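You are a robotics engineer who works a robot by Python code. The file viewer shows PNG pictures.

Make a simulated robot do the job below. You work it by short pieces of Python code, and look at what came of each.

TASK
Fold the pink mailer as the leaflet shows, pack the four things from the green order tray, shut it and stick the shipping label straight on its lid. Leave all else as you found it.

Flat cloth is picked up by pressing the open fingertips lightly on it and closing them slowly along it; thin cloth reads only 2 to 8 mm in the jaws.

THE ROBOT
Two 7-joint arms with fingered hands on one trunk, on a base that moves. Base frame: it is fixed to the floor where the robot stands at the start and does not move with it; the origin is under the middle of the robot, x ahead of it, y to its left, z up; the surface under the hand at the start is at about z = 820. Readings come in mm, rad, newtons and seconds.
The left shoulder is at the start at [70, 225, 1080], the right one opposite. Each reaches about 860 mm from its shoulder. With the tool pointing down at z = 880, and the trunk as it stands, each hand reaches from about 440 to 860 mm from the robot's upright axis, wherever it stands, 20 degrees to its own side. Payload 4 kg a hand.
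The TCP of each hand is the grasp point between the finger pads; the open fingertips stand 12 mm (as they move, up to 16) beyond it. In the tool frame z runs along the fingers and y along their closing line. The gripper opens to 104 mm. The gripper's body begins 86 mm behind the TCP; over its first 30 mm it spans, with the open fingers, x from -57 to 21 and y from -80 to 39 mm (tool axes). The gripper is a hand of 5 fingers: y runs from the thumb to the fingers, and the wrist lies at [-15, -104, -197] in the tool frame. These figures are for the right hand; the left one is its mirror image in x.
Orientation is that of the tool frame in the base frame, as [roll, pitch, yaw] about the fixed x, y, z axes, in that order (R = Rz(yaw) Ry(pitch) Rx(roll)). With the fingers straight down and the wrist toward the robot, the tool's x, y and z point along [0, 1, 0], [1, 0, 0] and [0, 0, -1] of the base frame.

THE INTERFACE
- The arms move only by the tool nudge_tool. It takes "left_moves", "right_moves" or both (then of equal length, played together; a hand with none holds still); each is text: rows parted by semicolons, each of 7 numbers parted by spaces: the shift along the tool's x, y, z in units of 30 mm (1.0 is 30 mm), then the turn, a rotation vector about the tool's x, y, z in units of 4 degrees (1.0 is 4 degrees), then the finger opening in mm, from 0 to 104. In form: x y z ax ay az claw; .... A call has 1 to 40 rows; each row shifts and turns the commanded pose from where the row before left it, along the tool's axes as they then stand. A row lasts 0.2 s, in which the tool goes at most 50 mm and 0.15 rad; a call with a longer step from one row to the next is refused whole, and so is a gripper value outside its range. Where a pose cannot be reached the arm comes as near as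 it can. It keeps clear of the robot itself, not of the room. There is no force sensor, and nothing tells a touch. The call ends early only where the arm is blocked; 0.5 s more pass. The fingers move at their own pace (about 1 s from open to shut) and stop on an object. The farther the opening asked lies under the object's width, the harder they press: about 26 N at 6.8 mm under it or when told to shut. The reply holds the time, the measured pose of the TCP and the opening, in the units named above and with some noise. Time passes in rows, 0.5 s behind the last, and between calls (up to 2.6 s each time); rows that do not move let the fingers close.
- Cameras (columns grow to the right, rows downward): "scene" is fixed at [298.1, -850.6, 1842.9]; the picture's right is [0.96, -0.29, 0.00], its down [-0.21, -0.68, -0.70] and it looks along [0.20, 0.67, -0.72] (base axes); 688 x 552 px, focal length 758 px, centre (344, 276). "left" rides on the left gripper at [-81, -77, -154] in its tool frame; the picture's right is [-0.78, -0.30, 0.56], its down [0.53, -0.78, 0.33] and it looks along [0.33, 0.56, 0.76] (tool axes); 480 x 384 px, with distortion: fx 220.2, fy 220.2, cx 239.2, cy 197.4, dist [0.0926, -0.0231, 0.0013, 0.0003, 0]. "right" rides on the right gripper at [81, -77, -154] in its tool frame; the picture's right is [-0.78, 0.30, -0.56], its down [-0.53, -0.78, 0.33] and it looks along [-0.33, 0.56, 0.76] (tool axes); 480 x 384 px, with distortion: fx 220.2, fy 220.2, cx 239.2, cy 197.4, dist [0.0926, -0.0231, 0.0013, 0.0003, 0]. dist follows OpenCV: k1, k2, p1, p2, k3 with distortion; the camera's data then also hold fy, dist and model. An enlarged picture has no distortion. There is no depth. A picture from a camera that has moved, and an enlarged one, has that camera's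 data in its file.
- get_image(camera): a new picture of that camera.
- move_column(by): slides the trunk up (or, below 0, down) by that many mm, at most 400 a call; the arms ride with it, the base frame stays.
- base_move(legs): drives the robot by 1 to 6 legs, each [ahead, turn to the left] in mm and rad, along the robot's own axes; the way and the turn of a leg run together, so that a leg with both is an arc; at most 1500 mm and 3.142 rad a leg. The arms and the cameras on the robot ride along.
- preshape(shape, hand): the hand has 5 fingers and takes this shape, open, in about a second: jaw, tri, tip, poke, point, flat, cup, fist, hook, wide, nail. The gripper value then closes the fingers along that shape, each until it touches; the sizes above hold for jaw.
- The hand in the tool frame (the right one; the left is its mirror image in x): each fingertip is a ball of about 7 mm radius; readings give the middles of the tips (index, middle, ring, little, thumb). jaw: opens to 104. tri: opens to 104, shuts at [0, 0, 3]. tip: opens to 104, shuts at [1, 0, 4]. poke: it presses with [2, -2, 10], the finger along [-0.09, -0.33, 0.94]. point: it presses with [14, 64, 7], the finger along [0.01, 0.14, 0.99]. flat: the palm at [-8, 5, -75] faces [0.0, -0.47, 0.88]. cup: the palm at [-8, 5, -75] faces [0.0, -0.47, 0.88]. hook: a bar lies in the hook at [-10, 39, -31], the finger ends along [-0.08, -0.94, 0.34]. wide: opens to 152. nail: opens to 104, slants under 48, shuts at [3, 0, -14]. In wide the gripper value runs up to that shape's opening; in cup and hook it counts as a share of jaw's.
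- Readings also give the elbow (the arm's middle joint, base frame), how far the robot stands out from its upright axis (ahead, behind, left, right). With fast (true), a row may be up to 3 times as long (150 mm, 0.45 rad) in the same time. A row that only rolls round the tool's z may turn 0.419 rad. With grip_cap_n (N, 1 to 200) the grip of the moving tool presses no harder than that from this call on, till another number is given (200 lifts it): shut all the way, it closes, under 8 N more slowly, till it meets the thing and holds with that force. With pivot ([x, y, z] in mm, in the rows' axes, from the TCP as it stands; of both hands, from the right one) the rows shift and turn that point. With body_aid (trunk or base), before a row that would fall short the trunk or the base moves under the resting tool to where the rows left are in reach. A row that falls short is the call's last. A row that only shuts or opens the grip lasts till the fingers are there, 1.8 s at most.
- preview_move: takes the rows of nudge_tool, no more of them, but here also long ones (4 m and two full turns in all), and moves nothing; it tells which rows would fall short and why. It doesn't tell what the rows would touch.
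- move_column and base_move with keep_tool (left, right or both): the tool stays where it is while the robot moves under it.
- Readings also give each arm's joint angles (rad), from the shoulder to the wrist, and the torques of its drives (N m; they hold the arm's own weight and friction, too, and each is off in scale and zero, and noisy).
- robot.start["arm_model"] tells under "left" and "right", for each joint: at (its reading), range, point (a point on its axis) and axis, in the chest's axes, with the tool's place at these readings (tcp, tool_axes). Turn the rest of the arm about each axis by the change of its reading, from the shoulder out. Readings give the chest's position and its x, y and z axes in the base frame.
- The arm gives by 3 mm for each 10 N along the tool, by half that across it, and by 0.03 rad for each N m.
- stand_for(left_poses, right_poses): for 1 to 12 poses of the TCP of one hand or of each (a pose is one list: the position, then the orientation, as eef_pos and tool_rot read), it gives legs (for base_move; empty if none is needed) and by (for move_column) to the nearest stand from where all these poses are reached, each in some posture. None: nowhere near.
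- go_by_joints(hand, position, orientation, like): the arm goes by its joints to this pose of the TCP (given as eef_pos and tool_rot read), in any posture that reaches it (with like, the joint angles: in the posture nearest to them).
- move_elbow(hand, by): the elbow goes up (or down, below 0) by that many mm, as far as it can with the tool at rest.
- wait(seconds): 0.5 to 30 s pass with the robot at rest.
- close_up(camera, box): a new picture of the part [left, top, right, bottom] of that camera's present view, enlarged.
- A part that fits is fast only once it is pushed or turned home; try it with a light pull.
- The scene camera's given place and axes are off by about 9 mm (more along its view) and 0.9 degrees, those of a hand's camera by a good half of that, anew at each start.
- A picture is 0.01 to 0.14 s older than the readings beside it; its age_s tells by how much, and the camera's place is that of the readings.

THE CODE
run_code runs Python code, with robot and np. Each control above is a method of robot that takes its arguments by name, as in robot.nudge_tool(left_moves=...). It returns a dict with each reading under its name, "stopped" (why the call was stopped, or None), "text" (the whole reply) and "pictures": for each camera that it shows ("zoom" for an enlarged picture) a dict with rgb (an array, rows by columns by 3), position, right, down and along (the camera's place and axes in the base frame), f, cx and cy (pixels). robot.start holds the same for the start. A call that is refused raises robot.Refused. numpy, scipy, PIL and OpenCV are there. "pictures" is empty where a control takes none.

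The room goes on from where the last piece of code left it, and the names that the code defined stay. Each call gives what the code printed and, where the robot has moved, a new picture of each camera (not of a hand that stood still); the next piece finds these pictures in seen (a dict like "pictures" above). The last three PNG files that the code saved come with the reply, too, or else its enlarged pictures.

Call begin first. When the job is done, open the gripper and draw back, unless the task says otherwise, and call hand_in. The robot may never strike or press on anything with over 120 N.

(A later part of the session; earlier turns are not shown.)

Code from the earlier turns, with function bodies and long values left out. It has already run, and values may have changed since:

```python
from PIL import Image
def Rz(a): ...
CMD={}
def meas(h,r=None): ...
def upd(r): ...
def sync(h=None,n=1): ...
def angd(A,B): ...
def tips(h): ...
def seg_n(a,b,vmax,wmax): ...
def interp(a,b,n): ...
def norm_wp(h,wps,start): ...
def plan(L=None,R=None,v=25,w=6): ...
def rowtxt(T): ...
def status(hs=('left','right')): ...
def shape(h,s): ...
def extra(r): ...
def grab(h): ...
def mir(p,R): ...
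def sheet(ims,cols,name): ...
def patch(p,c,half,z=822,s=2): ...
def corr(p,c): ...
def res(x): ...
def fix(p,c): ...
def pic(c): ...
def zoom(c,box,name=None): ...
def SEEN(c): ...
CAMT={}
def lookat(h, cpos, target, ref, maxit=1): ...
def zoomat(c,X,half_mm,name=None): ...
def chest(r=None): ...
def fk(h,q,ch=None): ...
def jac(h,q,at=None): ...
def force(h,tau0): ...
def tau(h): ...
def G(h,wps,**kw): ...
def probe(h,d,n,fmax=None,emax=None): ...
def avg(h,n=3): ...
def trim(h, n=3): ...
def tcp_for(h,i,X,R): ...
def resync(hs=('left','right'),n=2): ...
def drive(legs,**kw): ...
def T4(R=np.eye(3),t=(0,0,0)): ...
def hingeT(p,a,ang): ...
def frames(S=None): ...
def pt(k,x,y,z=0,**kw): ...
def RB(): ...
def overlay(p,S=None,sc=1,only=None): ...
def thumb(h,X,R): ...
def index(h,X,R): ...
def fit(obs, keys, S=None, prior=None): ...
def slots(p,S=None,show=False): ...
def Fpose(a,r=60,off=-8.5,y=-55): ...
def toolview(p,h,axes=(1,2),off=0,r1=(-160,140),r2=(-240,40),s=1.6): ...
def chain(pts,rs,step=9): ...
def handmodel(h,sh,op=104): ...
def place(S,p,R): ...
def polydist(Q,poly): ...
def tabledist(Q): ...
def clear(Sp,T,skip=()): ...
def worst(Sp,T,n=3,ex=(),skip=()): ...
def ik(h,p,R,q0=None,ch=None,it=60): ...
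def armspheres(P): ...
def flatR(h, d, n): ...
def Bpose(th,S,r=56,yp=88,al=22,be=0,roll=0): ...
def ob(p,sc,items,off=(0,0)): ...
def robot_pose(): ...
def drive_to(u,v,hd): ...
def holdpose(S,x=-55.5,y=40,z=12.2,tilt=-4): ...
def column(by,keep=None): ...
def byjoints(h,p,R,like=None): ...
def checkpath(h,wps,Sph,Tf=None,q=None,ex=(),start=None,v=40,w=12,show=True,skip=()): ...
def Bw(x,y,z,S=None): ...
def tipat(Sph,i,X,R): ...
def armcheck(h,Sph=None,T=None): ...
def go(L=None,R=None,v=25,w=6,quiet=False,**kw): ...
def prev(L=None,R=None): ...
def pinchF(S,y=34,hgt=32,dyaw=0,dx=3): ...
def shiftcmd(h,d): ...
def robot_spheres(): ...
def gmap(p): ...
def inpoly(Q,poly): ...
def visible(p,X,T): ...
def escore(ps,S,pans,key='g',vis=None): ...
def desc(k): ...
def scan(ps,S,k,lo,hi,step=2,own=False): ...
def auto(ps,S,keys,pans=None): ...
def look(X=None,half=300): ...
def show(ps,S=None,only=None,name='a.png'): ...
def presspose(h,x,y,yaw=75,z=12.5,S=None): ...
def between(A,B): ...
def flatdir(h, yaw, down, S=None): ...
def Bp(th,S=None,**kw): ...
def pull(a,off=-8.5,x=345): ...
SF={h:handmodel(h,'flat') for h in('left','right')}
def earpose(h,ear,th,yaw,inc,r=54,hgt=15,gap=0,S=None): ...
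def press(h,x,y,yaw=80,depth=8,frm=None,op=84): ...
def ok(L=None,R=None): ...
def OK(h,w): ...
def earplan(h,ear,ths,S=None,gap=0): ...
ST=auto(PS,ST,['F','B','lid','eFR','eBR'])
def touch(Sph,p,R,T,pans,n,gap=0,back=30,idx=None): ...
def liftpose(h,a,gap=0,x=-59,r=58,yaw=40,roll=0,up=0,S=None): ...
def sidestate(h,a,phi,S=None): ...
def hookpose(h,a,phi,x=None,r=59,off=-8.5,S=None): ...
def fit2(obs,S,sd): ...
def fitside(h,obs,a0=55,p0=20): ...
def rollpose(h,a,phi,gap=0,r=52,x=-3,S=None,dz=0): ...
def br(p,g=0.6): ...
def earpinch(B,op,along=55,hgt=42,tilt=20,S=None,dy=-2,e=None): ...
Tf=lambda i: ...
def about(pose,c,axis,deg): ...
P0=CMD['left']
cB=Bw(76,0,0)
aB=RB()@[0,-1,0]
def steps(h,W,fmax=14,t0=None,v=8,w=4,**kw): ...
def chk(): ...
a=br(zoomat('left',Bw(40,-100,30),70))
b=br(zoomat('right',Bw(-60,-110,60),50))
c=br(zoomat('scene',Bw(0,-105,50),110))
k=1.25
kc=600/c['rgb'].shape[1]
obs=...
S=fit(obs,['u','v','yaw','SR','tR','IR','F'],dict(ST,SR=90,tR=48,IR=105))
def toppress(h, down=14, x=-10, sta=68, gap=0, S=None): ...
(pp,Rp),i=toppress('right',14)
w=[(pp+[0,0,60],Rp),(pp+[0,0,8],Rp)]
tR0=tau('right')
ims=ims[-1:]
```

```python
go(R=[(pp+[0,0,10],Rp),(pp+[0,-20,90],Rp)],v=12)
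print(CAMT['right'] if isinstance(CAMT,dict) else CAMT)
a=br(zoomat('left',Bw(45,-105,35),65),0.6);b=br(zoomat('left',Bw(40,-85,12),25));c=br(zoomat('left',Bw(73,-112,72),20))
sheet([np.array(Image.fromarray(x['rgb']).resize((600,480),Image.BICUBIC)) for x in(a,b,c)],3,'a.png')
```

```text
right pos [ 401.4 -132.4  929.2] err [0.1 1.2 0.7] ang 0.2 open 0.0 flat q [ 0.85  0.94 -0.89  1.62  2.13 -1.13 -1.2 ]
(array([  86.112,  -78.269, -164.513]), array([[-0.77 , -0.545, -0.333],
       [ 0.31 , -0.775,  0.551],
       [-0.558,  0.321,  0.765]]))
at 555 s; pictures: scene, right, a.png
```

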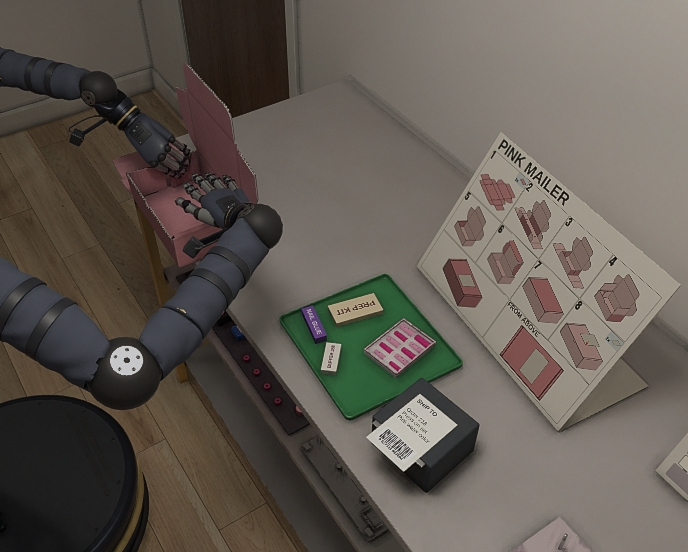

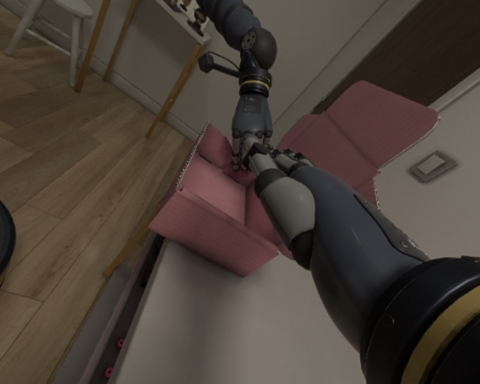

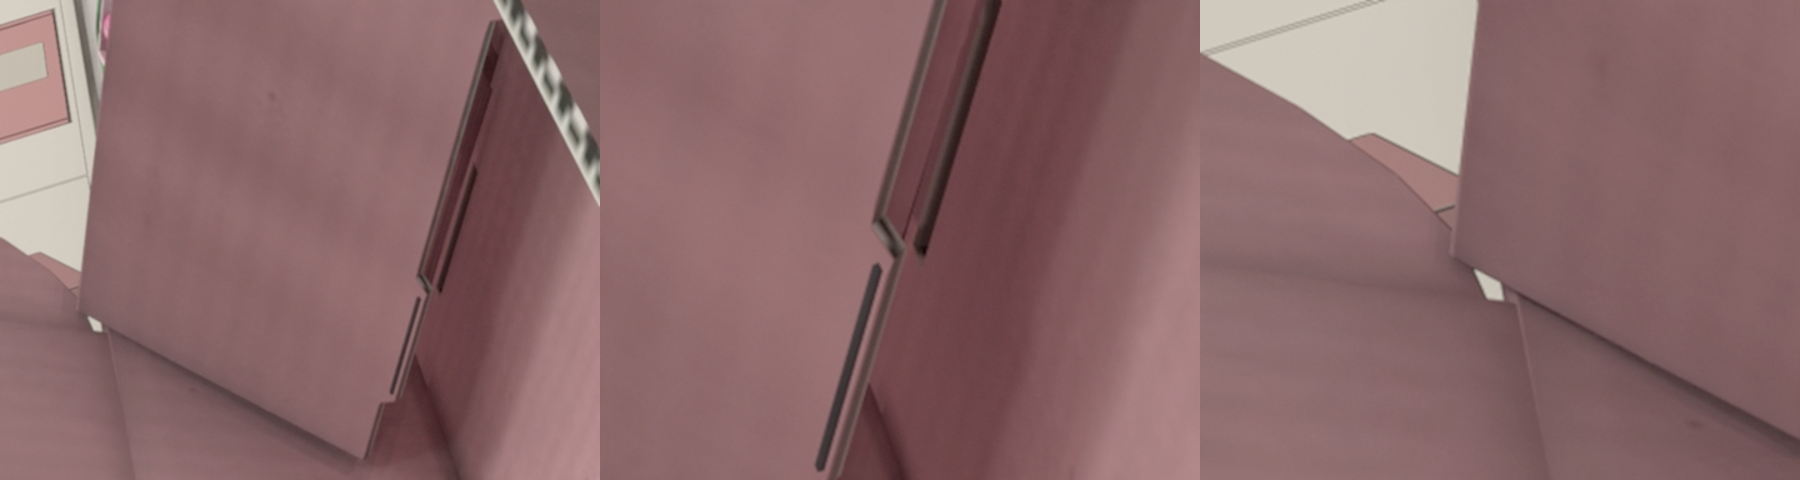

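```python
ST.update(tR=66,IR=77)
Pn=about(P0,cB,aB,8)
go(L=[(Pn[0]-[0,0,1],Pn[1])],v=6,w=3,quiet=True)
go(L=[(CMD['left'][0],CMD['left'][1],44)],quiet=True)
p,R=CMD['left']
Rf=flatdir('left',-90,10)
w=[(p-R[:,2]*60,R),(np.r_[Bw(-21,190,0)[:2],935],Rf)];ok(L=w);go(L=w,v=20)
shape('left','flat')
PS=look(Bw(30,0,110),260)
obs=slots(PS[0])+slots(PS[2],show=True)+slots(PS[1])
S=auto(PS,dict(ST,B=85),['u','v','yaw','B','F','eBL','eFL']);show(PS,S)
```

```text
left pos [409.3 234.5 932.7] err [-2.2 -1.2 -2.3] ang 0.4 open 44.2 jaw q [ 0.93  0.95 -0.98  1.46  2.32 -1.25 -1.4 ]
left flat 96.1 [[-11.9, 92.8, -20.8], [11.1, 104.5, -16.1], [31.7, 90.6, -17.3], [55.3, 72.1, -32.4], [-45.5, 53.9, -45.7]] []
(-40, -113.7) [370.832 -79.28  822.1  ] 0.36
(-40, 113.7) [387.58  159.004 822.1  ] 0.82
(40, -113.7) [461.792 -74.83  822.1  ] 0.29
(40, 113.7) [465.039 158.455 822.1  ] 0.48
{'u': 423.1, 'v': 46.6, 'yaw': -0.6, 'B': 85.7, 'F': 87.7, 'eBL': 93.0, 'eFL': 97.1}
at 562 s; pictures: scene, left, a.png
```

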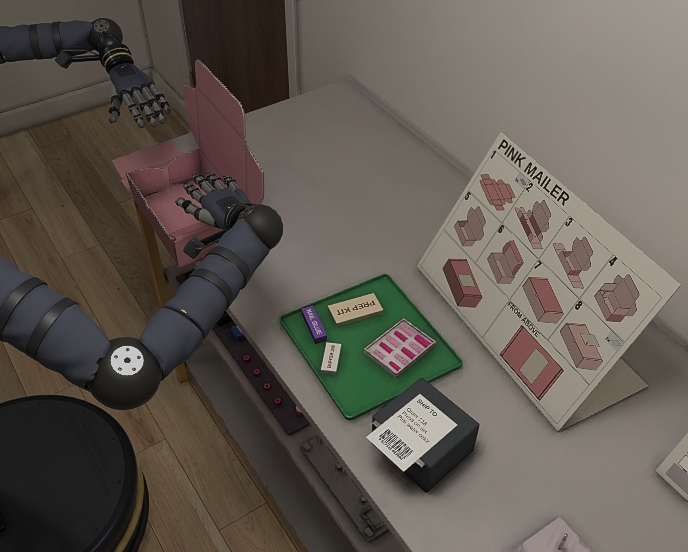

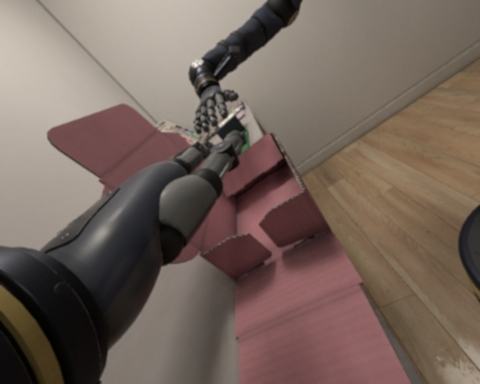

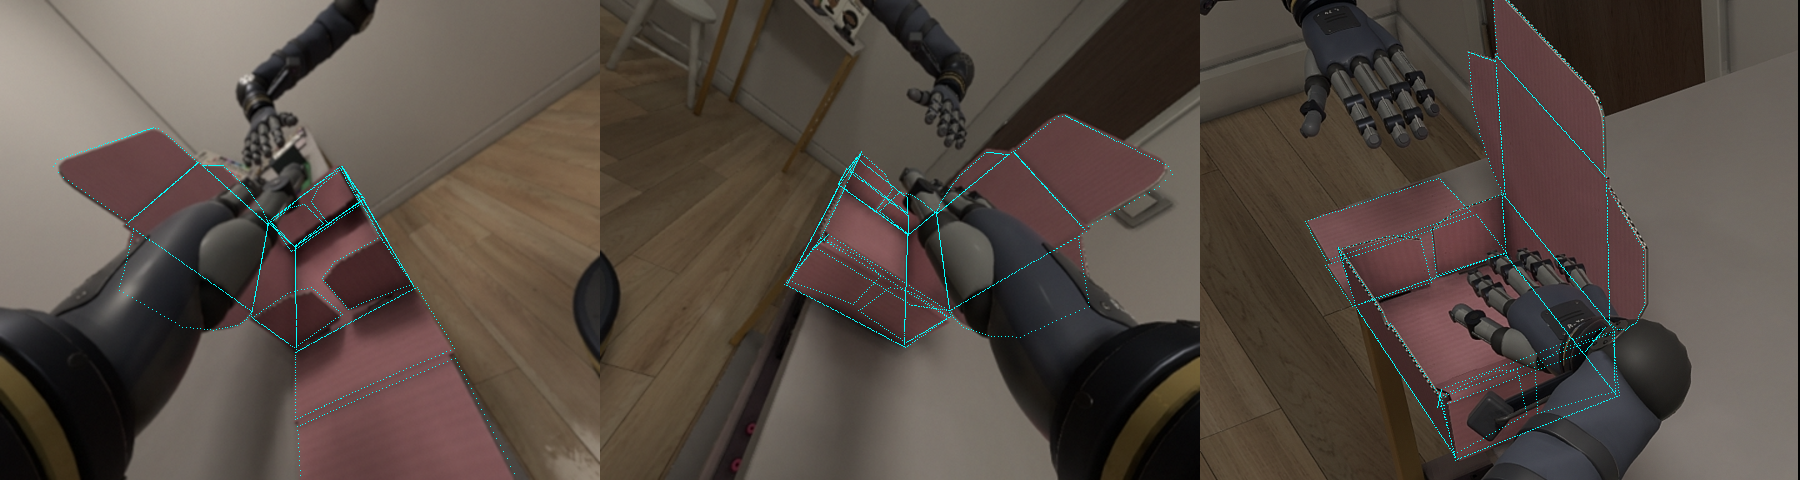

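```python
ST.update({k:S[k] for k in('u','v','yaw','B')},F=86,eBL=91,eFL=96)
def earpress(h,down=10,x=-11,sta=66,S=None):
    S=S or ST;s=-1 if h=='right' else 1;sd='R' if h=='right' else 'L';T=frames(S)
    R=flatdir(h,-s*90,down,S);m=np.array([-10 if h=='right' else 10,sta,-19-(106-sta)*0.53])
    (p,R),i=touch(SF[h],Bw(x,s*115,70,S)-R@m,R,T,['eF'+sd,'eB'+sd],np.array([0,0,-1.]),0,back=40)
    return p,R
pe,Re=earpress('left');Sp=place(SF['left'],pe,Re);C=clear(Sp,frames())
for q in('eFL','eBL','lid','F','dL'): print(q,[(int(j),round(C[q][j],1)) for j in np.argsort(C[q])[:4]])
w=[(pe+[0,0,40],Re),(pe+[0,0,6],Re)];ok(L=w+[(pe-[0,0,20],Re)]);go(L=w,v=15)
tL0=tau('left')
steps('left',[(pe+[0,0,d],Re) for d in(0,-4,-8,-12,-16,-20)],t0=tL0,fmax=20,v=5)
PS=look(Bw(30,0,110),260)
S=auto(PS,dict(ST,B=89,F=89),['u','v','yaw','B','F']);show(PS,S)
a=br(zoomat('scene',Bw(0,110,45),100));b=br(zoomat('left',Bw(-30,115,35),70));c=br(zoomat('right',Bw(-70,-115,65),30))
sheet([np.array(Image.fromarray(x['rgb']).resize((600,480),Image.BICUBIC)) for x in(a,b,c)],3,'b.png')
```

```text
eFL [(29, np.float64(0.0)), (28, np.float64(1.1)), (30, np.float64(6.2)), (4, np.float64(7.3))]
eBL [(53, np.float64(0.4)), (3, np.float64(3.3)), (52, np.float64(8.7)), (45, np.float64(10.8))]
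lid [(3, np.float64(39.3)), (53, np.float64(41.4)), (52, np.float64(46.4)), (51, np.float64(53.1))]
F [(4, np.float64(14.9)), (61, np.float64(30.2)), (60, np.float64(40.0)), (30, np.float64(40.6))]
dL [(3, np.float64(39.4)), (53, np.float64(40.6)), (52, np.float64(42.5)), (51, np.float64(44.7))]
left pos [402.  201.  837.9] err [-1.6 -0.4 -1.1] ang 0.5 open 0.0 flat q [ 0.79  0.85 -1.02  1.39  2.27 -1.13 -1.54]
0 err [-3.  -1.6 -0.2] F [-0.7  1.3  1.3] open 0.0 /104
1 err [-3.2 -1.1 -0. ] F [-0.9  1.2  1. ] open 0.0 /104
2 err [-3.3 -1.8 -0.7] F [-0.1  0.4  2.8] open 0.0 /104
3 err [-0.6 -0.6  0.5] F [-1.2  1.2  4.9] open 0.0 /104
4 err [-2.8 -1.5  2. ] F [0.1 0.1 7.3] open 96.2 /104
5 err [-2.3 -2.2  6.2] F [-1.4  1.2 12.6] open 96.2 /104
{'u': 422.5, 'v': 44.7, 'yaw': -0.7, 'B': 88.8, 'F': 89.5}
at 568 s; pictures: scene, left, a.png, b.png
```

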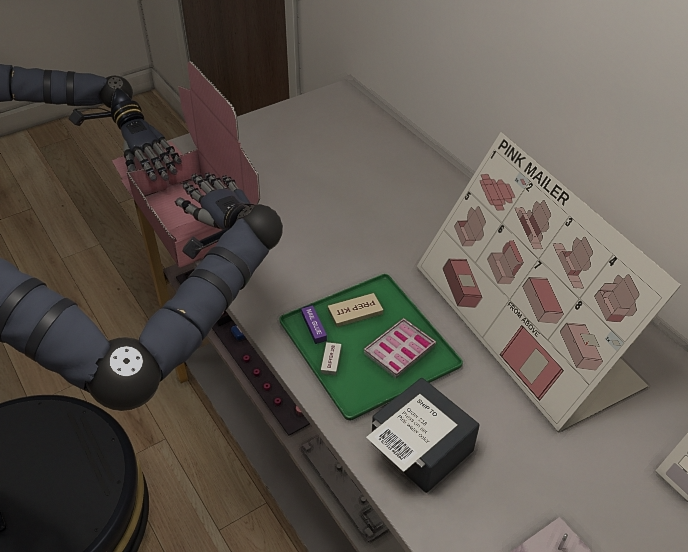

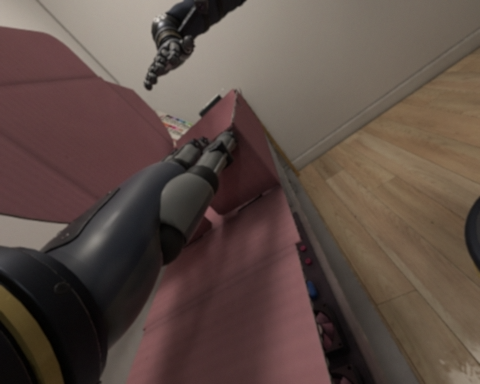

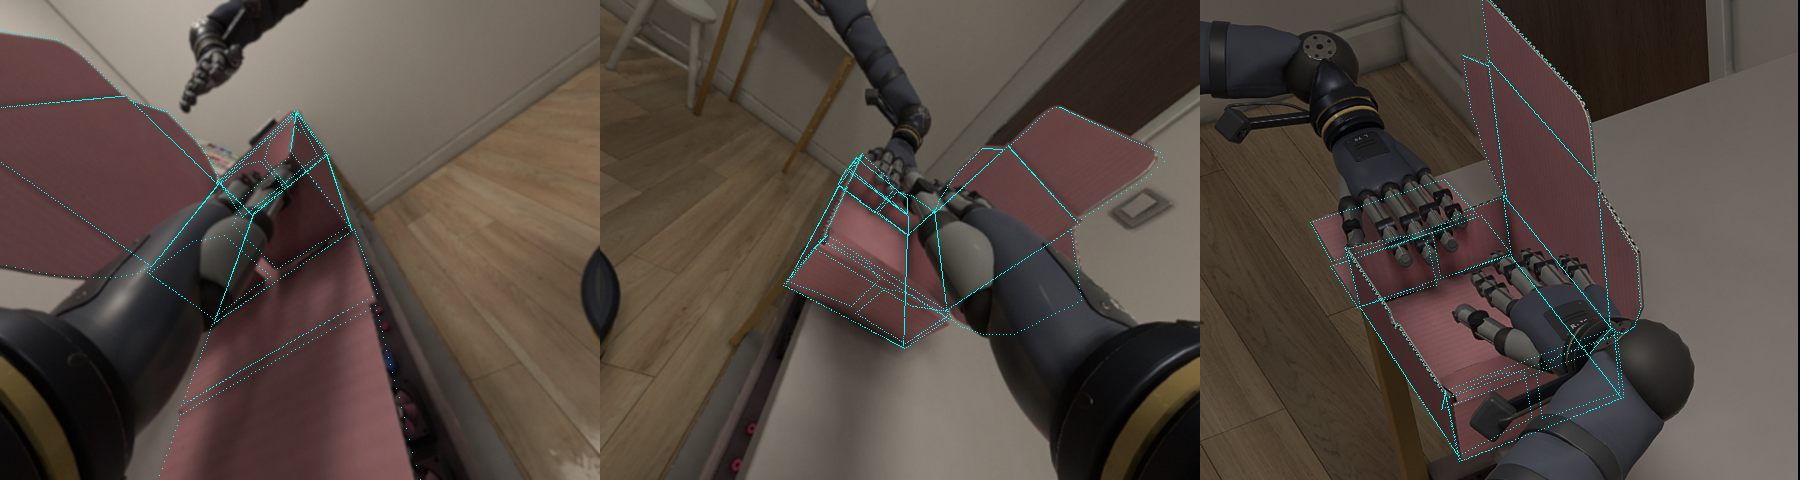

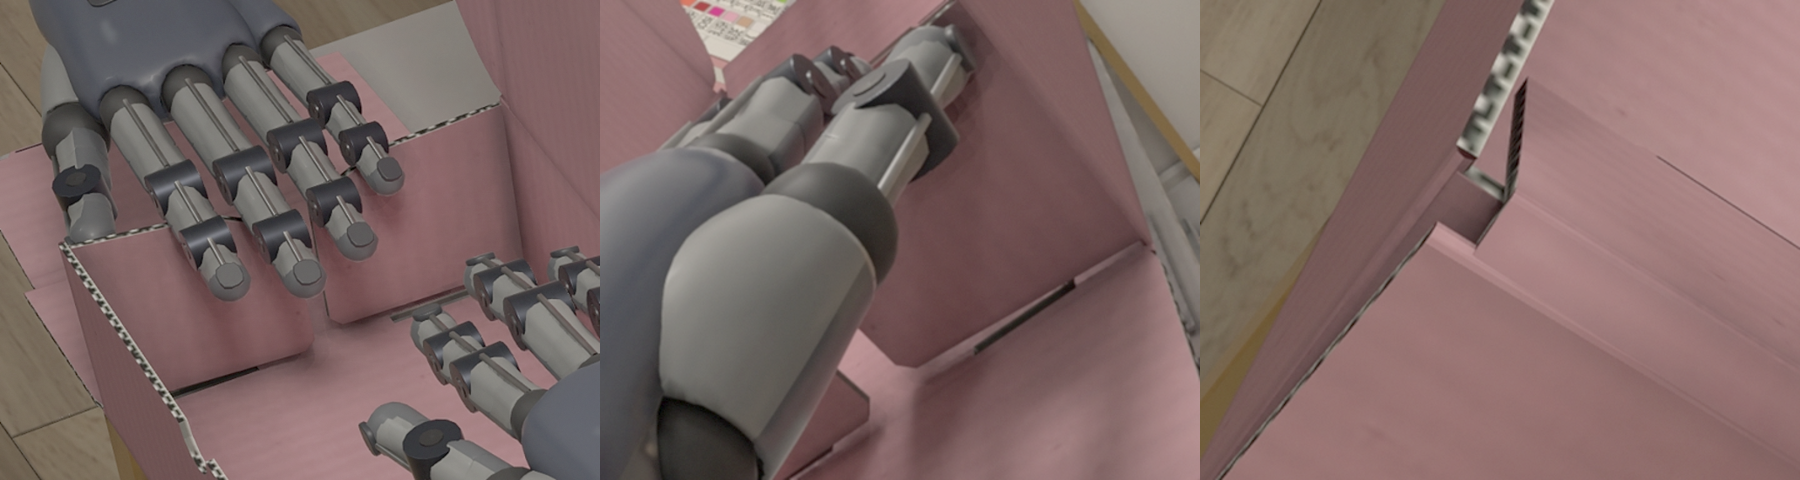

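```python
go(L=[(pe+[0,0,-24],Re)],v=5);print(force('left',tL0).round(1))
ST.update({k:S[k] for k in('u','v','yaw')},F=90,B=89.5)
k=1.25
S=fit([(c,'SR',(-78,-192),(237/k,228/k)),(c,'IR',(-75,-199),(305/k,197/k)),(c,'IR',(-70.5,-269),(328/k,80/k)),(c,'F',(-148,-116),(262/k,152/k))],['SR','tR','IR','v','u'],ST)
ST.update(SR=S['SR'],tR=S['tR'],IR=S['IR'])
p,R=CMD['right'];go(R=[(p+[0,0,30],R)],quiet=True);shape('right','jaw')
p1,R1,o1=rollpose('right',85,140);print(p1,o1)
w=[(p1+[0,0,110],R1,66),(p1+[0,0,40],R1,66),(p1+[0,0,3],R1,62)]
checkpath('right',w,lambda o:handmodel('right','jaw',o));ok(R=w)
go(R=w,v=15,grip_cap_n=26)
PS=look(Bw(0,-60,60),250);show(PS,only=['SR','tR','IR','F','base'])
```

```text
left pos [400.9 199.3 816.4] err [-2.7 -2.1  7.4] ang 1.7 open 0.0 flat q [ 0.74  0.82 -1.    1.34  2.28 -1.13 -1.62]
[-0.9  0.5 16.7]
{'SR': 83.8, 'tR': 8.2, 'IR': 114.9, 'v': 47.4, 'u': 423.0} res [-6.2 -3.6 -7.8 -3.1 -1.7 -1.2 16.1  8. ]
right jaw 100.2 [[5.8, 59.0, 2.3], [-11.1, 62.8, 3.9], [-28.2, 64.5, -1.7], [-43.9, 60.1, -20.8], [6.6, -52.7, 4.2]] []
[407.221 -58.427 865.584] 37.41918875665281
0 q [ 1.21  0.77 -1.13  1.69  1.86 -1.17 -0.76] err 0.0 marg 0.82 (34.8, 'tuck', 22) (145.3, 'dR', 20)
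1 q [ 1.11  0.77 -1.2   1.66  1.82 -1.07 -0.87] err 0.0 marg 0.83 (7.1, 'tR', 4) (105.2, 'dR', 20)
2 q [ 1.06  0.75 -1.23  1.62  1.81 -1.01 -0.93] err 0.0 marg 0.90 (-6.7, 'IR', 0) (92.0, 'dR', 20)
right pos [408.  -57.9 871.2] err [0.7 0.5 2.6] ang 0.5 open 63.5 jaw q [ 0.98  0.74 -1.12  1.62  1.76 -1.07 -0.92]
at 575 s; pictures: scene, right, a.png
```

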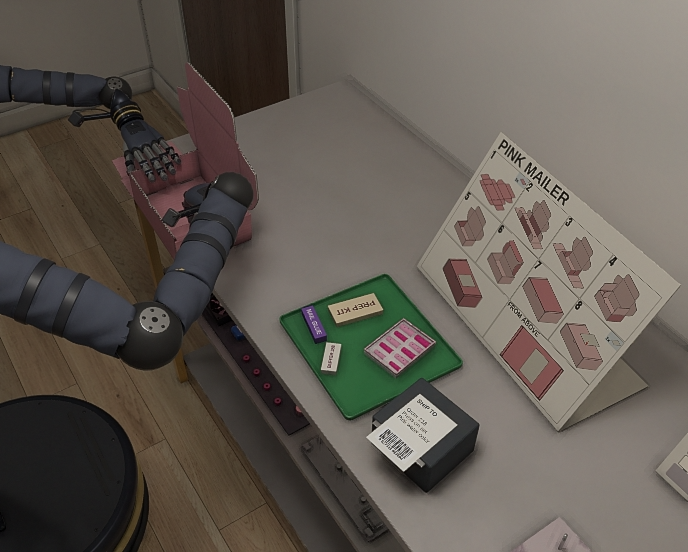

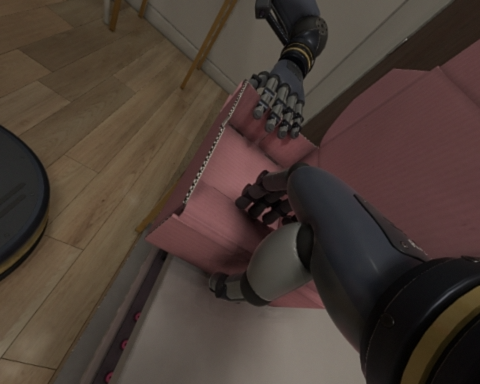

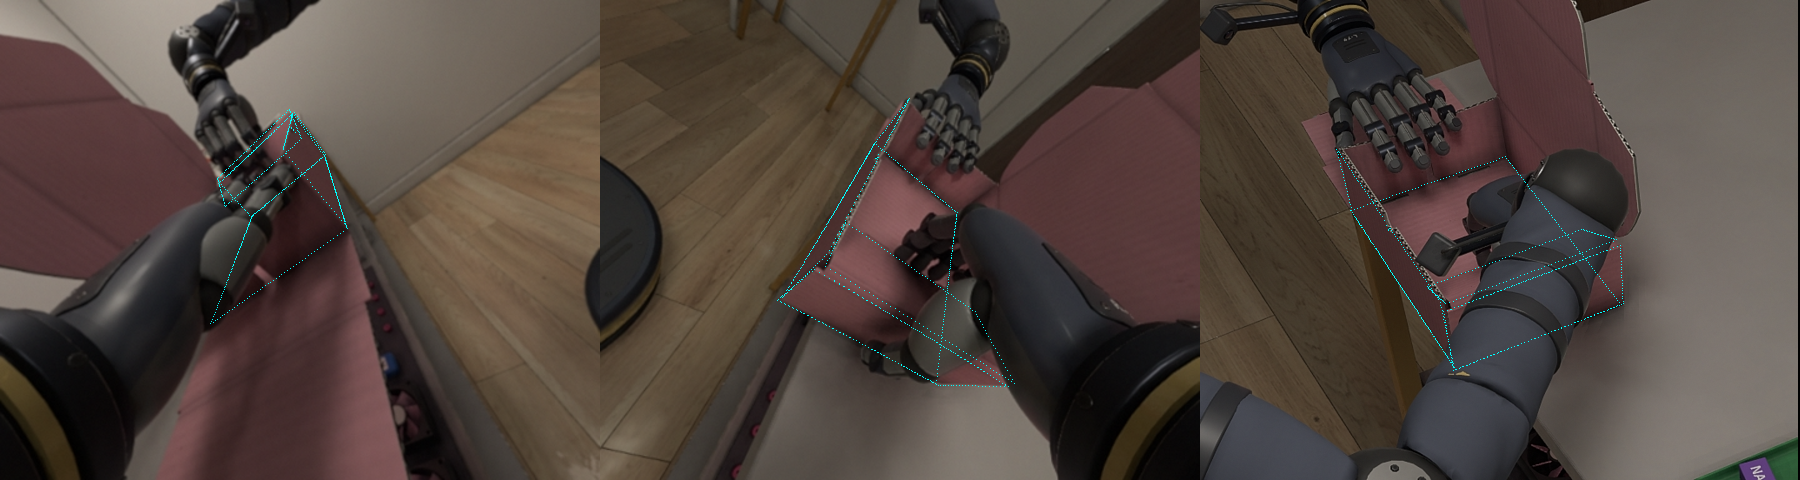

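```python
ST.update(v=45.5)
W=[rollpose('right',a,p) for a,p in((87,128),(89,135),(90,142),(90.5,150),(90,158),(90,165),(90,172),(90,180))]
ok(R=W);tR0=tau('right')
r=steps('right',W,t0=tR0,fmax=18,grip_cap_n=26)
if r is None:
    go(R=[(CMD['right'][0],CMD['right'][1],0)]);print(force('right',tR0).round(1));print(np.round(tips('right'),1))
a=br(zoomat('right',Bw(-70,-115,65),30));b=br(zoomat('scene',Bw(-60,-115,60),50));c=br(zoomat('left',Bw(40,-110,30),70))
sheet([np.array(Image.fromarray(x['rgb']).resize((600,480),Image.BICUBIC)) for x in(a,b,c)],3,'b.png')
```

```text
0 err [-0.8 -0.3 -2.1] F [ 2.1 -2.1 -6.4] open 53.9 /45
1 err [-0.2 -0.2  1.7] F [-1.9 -3.3 -1.4] open 48.4 /43
2 err [ 1.7 -5.8  0.1] F [  0.5 -13.2  -3. ] open 34.5 /40
3 err [ 2.4 -0.2 -0.1] F [-0.3 -5.2 -2.5] open 34.0 /35
4 err [ 1.5 -2.9 -2.1] F [ 1.  -8.9 -5.9] open 26.3 /28
5 err [ 1.4  1.7 -0.5] F [-0.2 -4.3 -3.1] open 26.0 /23
6 err [ 1.1 -1.8 -0.1] F [-0.6 -8.2 -3.3] open 16.9 /17
7 err [0.5 1.3 0.9] F [ 3.2 -2.8 -4.2] open 15.4 /10
right pos [408.2 -68.3 847.4] err [1.2 2.4 1.8] ang 0.2 open 13.4 jaw q [ 1.02  0.71 -1.19  1.61  1.63 -1.12 -0.84]
[ 1.7 -3.1 -1.1]
[[401.8 -57.1 845.3]
 [419.7 -56.7 845.3]
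 [436.1 -56.9 847.1]
 [450.5 -56.1 859.6]
 [407.6 -75.2 847.1]]
at 583 s; pictures: scene, right, left, b.png
```

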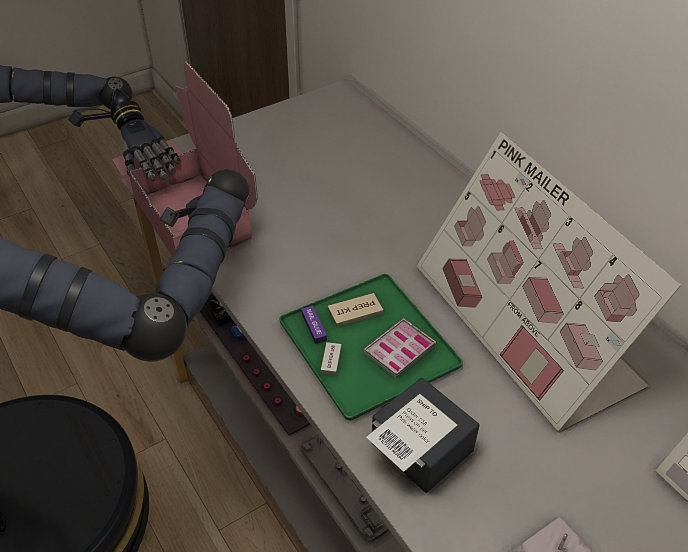

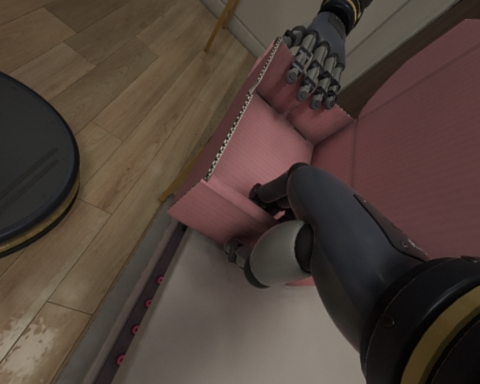

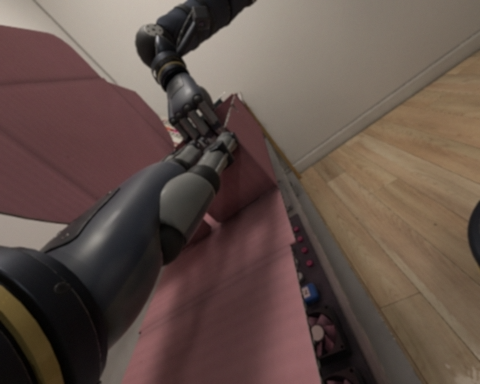

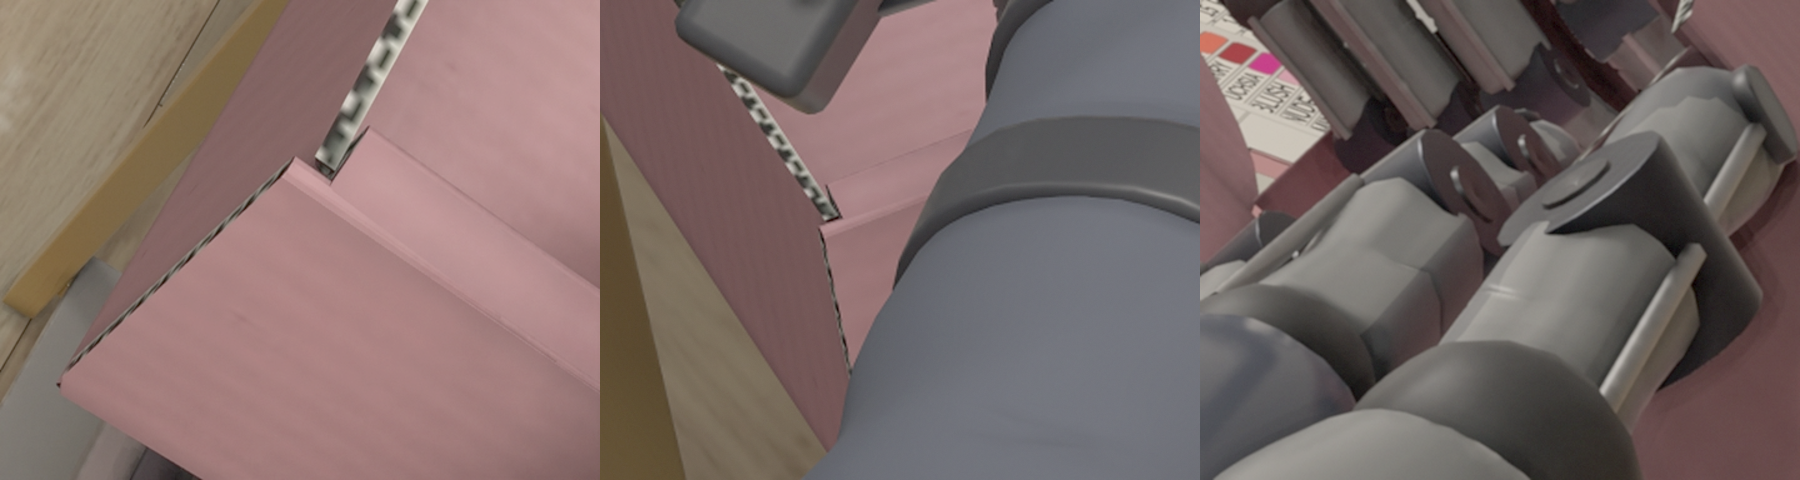

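```python
p,R=CMD['right'];ims=[b_ for b_ in [np.array(Image.fromarray(a['rgb']).resize((600,480),Image.BICUBIC))]]
r=steps('right',[(p+[0,0,-d],R,0) for d in(4,8,12,15,18)],t0=tR0,fmax=32,v=4)
print(np.round(tips('right'),1))
def Z(c,X,h): return np.array(Image.fromarray(br(zoomat(c,X,h))['rgb']).resize((600,480),Image.BICUBIC))
ims.append(Z('right',Bw(-70,-115,65),30))
pm=meas('right')[0]
go(R=[(np.r_[CMD['right'][0][:2],pm[2]+1],R,0)],v=5,quiet=True)
go(R=[(CMD['right'][0],R,40)])
ims.append(Z('right',Bw(-70,-115,65),30));ims.append(Z('right',Bw(-50,-100,30),70));ims.append(Z('scene',Bw(-50,-100,50),60));ims.append(Z('left',Bw(40,-110,30),70))
sheet(ims,3,'b.png')
```

```text
0 err [1.3 2.6 5.4] F [ 2.2 -2.5  2.1] open 13.4 /0
1 err [2.4 1.1 8.7] F [ 1.6 -3.6  9.1] open 13.4 /0
2 err [ 0.8  2.4 12.3] F [-0.4 -6.5 17.4] open 13.9 /0
3 err [ 0.8  2.2 12.8] F [-2.7 -7.1 20.3] open 14.0 /0
4 err [ 0.3  2.3 14.2] F [-0.6 -9.2 21.8] open 14.0 /0
[[402.2 -56.6 839.7]
 [418.4 -57.7 839.6]
 [434.1 -58.1 842.3]
 [449.6 -56.2 854.4]
 [408.  -75.7 841.9]]
right pos [405.6 -68.3 842.8] err [-1.5  2.4  0. ] ang 0.3 open 41.4 jaw q [ 1.02  0.71 -1.21  1.61  1.63 -1.11 -0.84]
at 589 s; pictures: scene, right, b.png
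```

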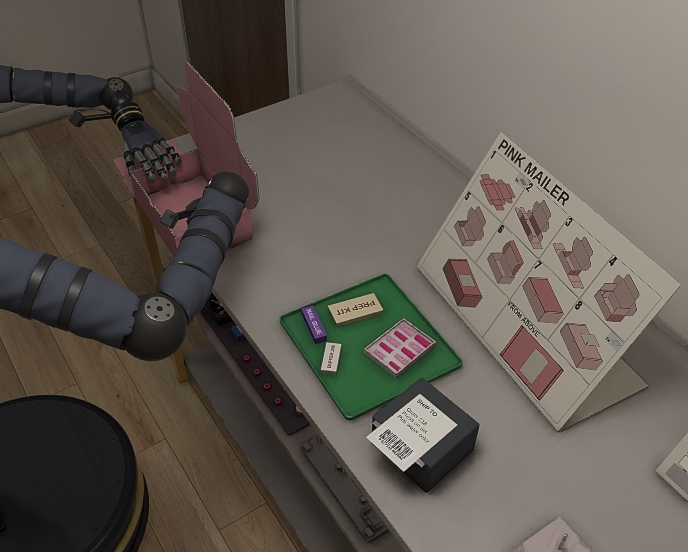

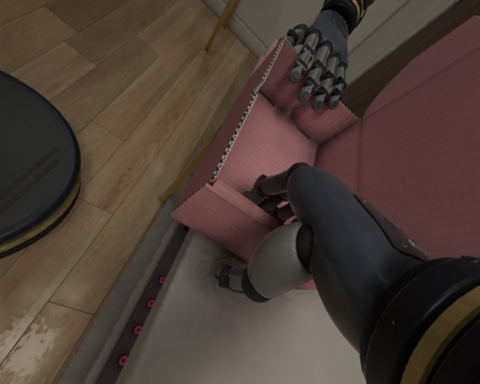

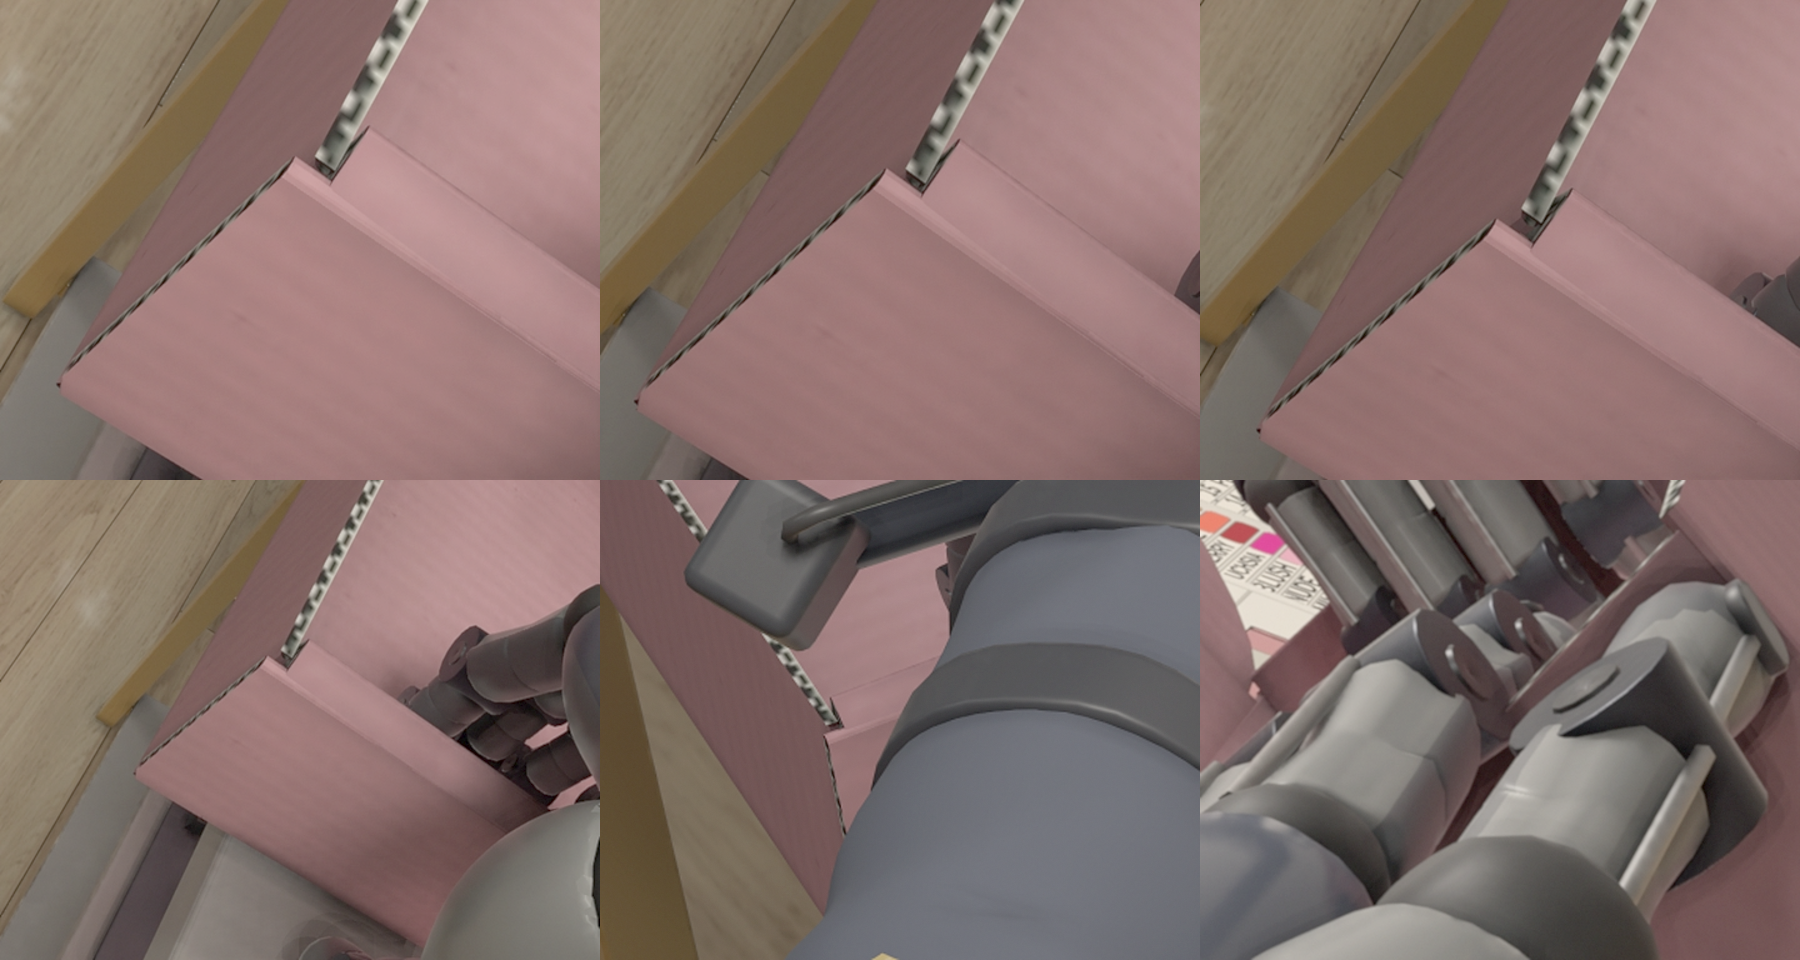

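```python
p,R=CMD['right'];go(R=[(p+[0,10,4],R,62)],quiet=True)
go(L=[(pe+[0,0,-8],Re),(pe+[0,0,10],Re),(pe+[0,-10,100],Re)],v=10)
a=br(zoomat('left',Bw(0,-105,35),95));b=br(zoomat('left',Bw(-40,-110,5),30));c=br(zoomat('left',Bw(-70,-112,70),25))
sheet([np.array(Image.fromarray(x['rgb']).resize((600,480),Image.BICUBIC)) for x in(a,b,c)],3,'b.png')
```

```text
left pos [402.1 190.8 932.2] err [-1.6 -0.6 -0.8] ang 0.4 open 0.0 flat q [ 0.91  0.92 -0.98  1.56  2.25 -1.14 -1.3 ]
at 593 s; pictures: scene, right, left, b.png
```

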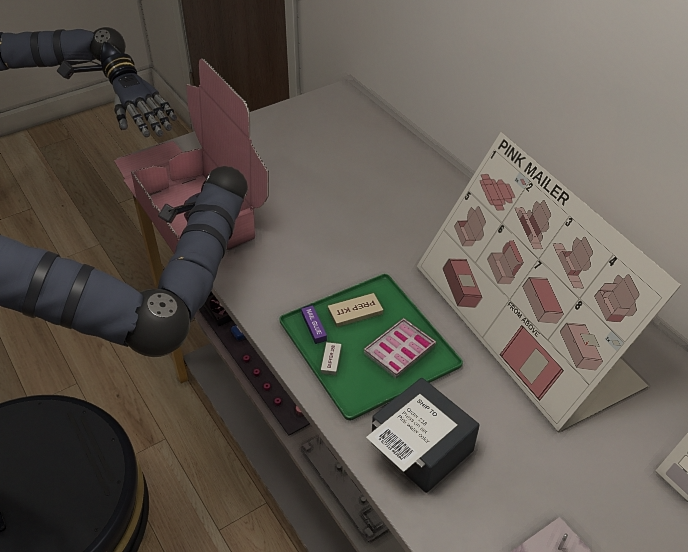

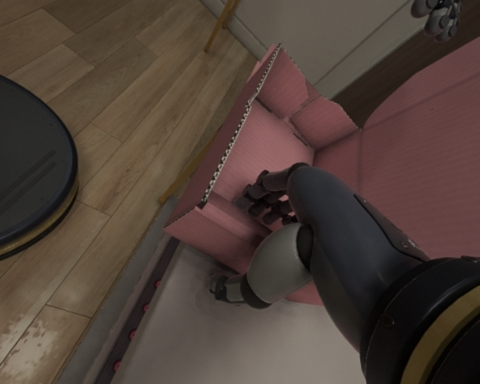

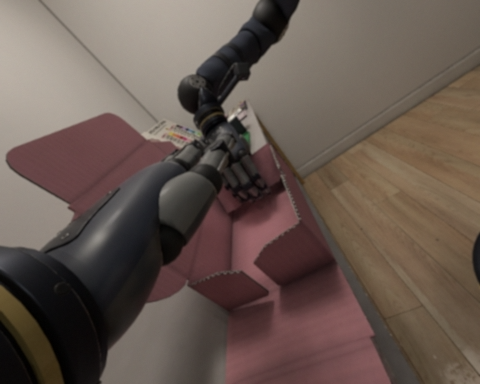

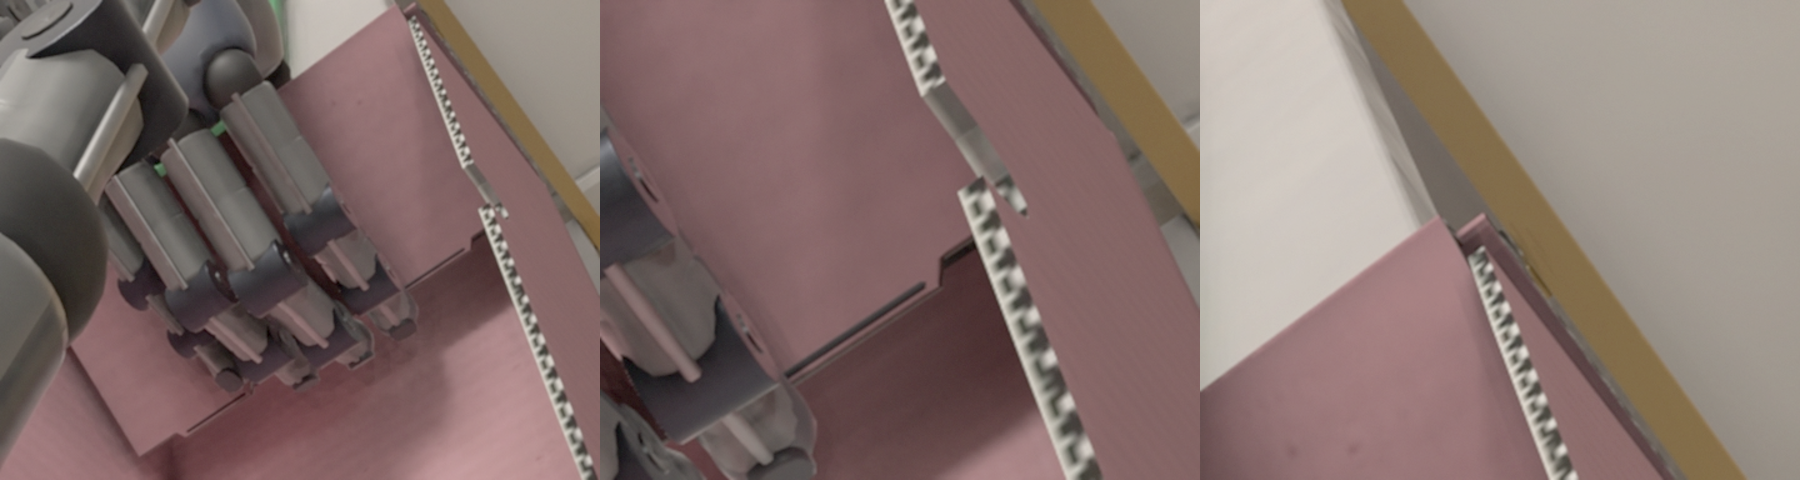

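```python
p,R=CMD['right']
w=[(p+[0,5,0],R,72),(p+[0,5,80],R,72),(pp+[0,-20,100],Rp,72)];ok(R=w);go(R=w,v=15,quiet=True);shape('right','flat')
p,R=CMD['left'];w0=earpinch(80,44)
w=[(p+[0,0,30],R),(w0[0]-w0[1][:,2]*75,w0[1])];ok(L=w);go(L=w[:1],quiet=True);shape('left','jaw');go(L=[w[1]+(44,)])
PS=look(Bw(30,0,110),260)
obs=slots(PS[0])+slots(PS[2],show=True)+slots(PS[1])
S=auto(PS,dict(ST,B=81,F=90,SR=87,tR=60,IR=80),['u','v','yaw','B','F','SR','IR']);S=scan(PS,S,'eBL',75,110);S=scan(PS,S,'eFL',75,115);show(PS,S)
```

```text
right flat 95.7 [[11.2, 94.2, -21.8], [-10.1, 101.8, -14.5], [-32.6, 91.0, -18.3], [-54.0, 73.0, -33.0], [46.8, 53.3, -45.7]] []
left jaw 100.1 [[-6.3, 59.1, 2.4], [12.1, 61.3, 3.9], [28.6, 61.5, 0.1], [43.9, 59.4, -19.9], [-6.8, -53.6, 4.0]] []
left pos [423.5 158.5 942.7] err [-2.7  0.   0.2] ang 0.5 open 45.9 jaw q [ 1.19  0.88 -1.23  1.89  1.52 -0.98 -0.79]
(-40, -113.7) [393.094 -79.693 822.1  ] 0.16
(-40, 113.7) [391.924 158.189 822.1  ] 0.81
(40, -113.7) [464.087 -60.189 822.1  ] 0.24
(40, 113.7) [465.918 165.693 822.1  ] 0.25
{'u': 429.2, 'v': 46.3, 'yaw': -0.2, 'B': 85.0, 'F': 91.6, 'SR': 84.2, 'IR': 72.3}
eBL -> 85.0 score 1.01 next 0.87 n 80
eFL -> 91.0 score 1.30 next 1.03 n 122
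at 602 s; pictures: scene, right, left, a.png
```

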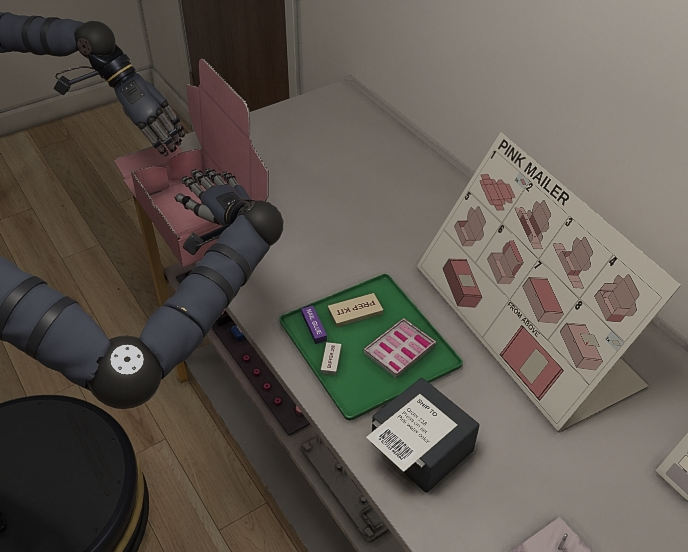

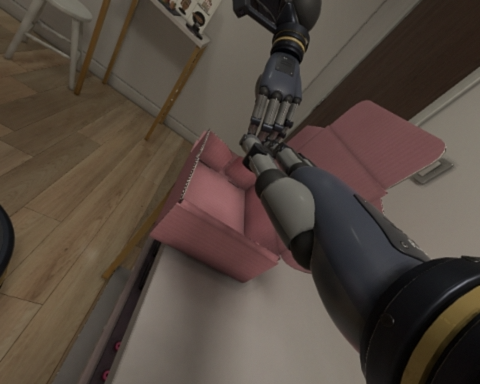

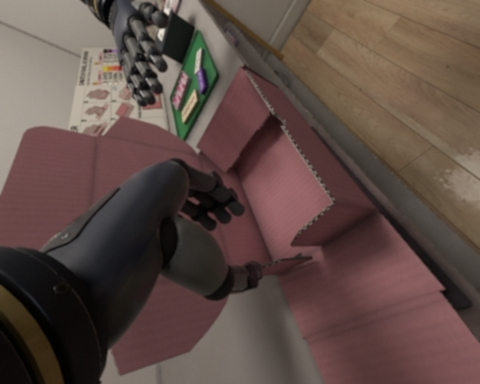

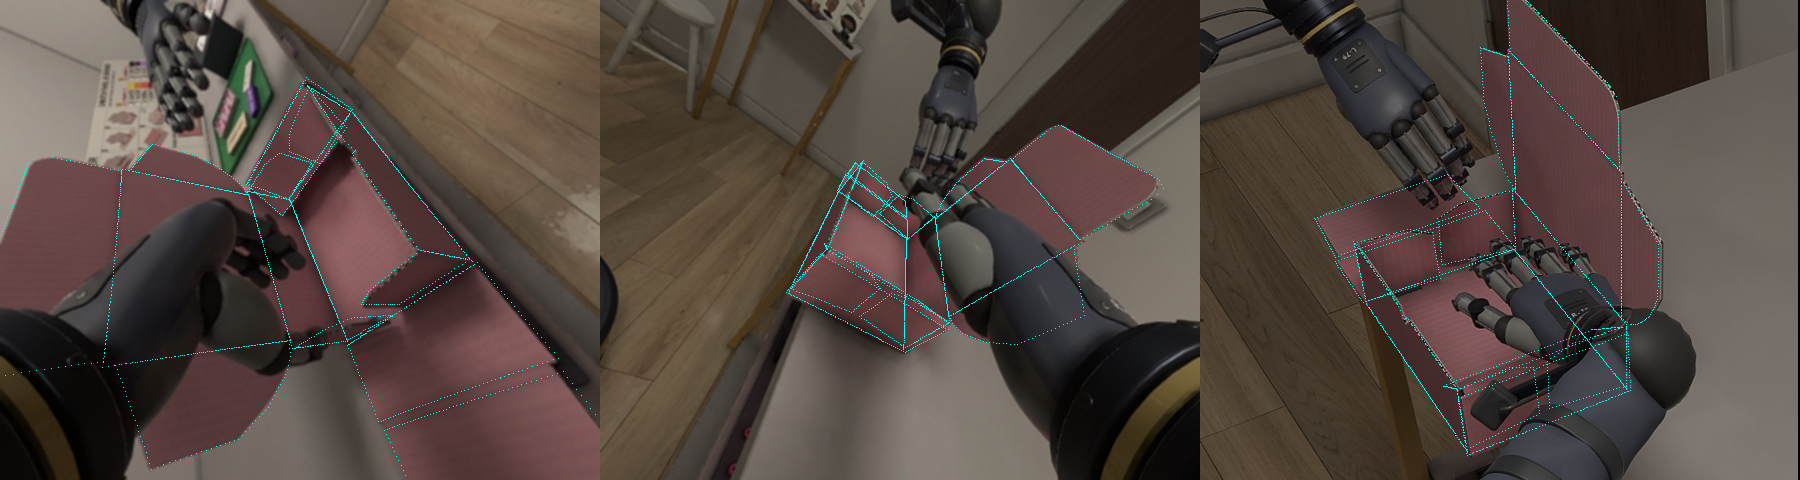

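```python
ST.update(S)
a=br(zoomat('left',Bw(20,118,45),75));b=br(zoomat('scene',Bw(10,115,45),100));c=br(zoomat('right',Bw(-72,-112,70),22));d=br(zoomat('left',Bw(0,-100,50),110));e=br(zoomat('scene',Bw(-70,-112,70),35));f=br(zoomat('right',Bw(74,-116,70),30))
sheet([overlay(x,None,sc=600/x['rgb'].shape[1],only=['base','F','B','eFL','eBL','SR','tR','IR']) for x in(a,b,c,d,e,f)],3,'a.png')
```

```text
at 602 s; pictures: a.png
```

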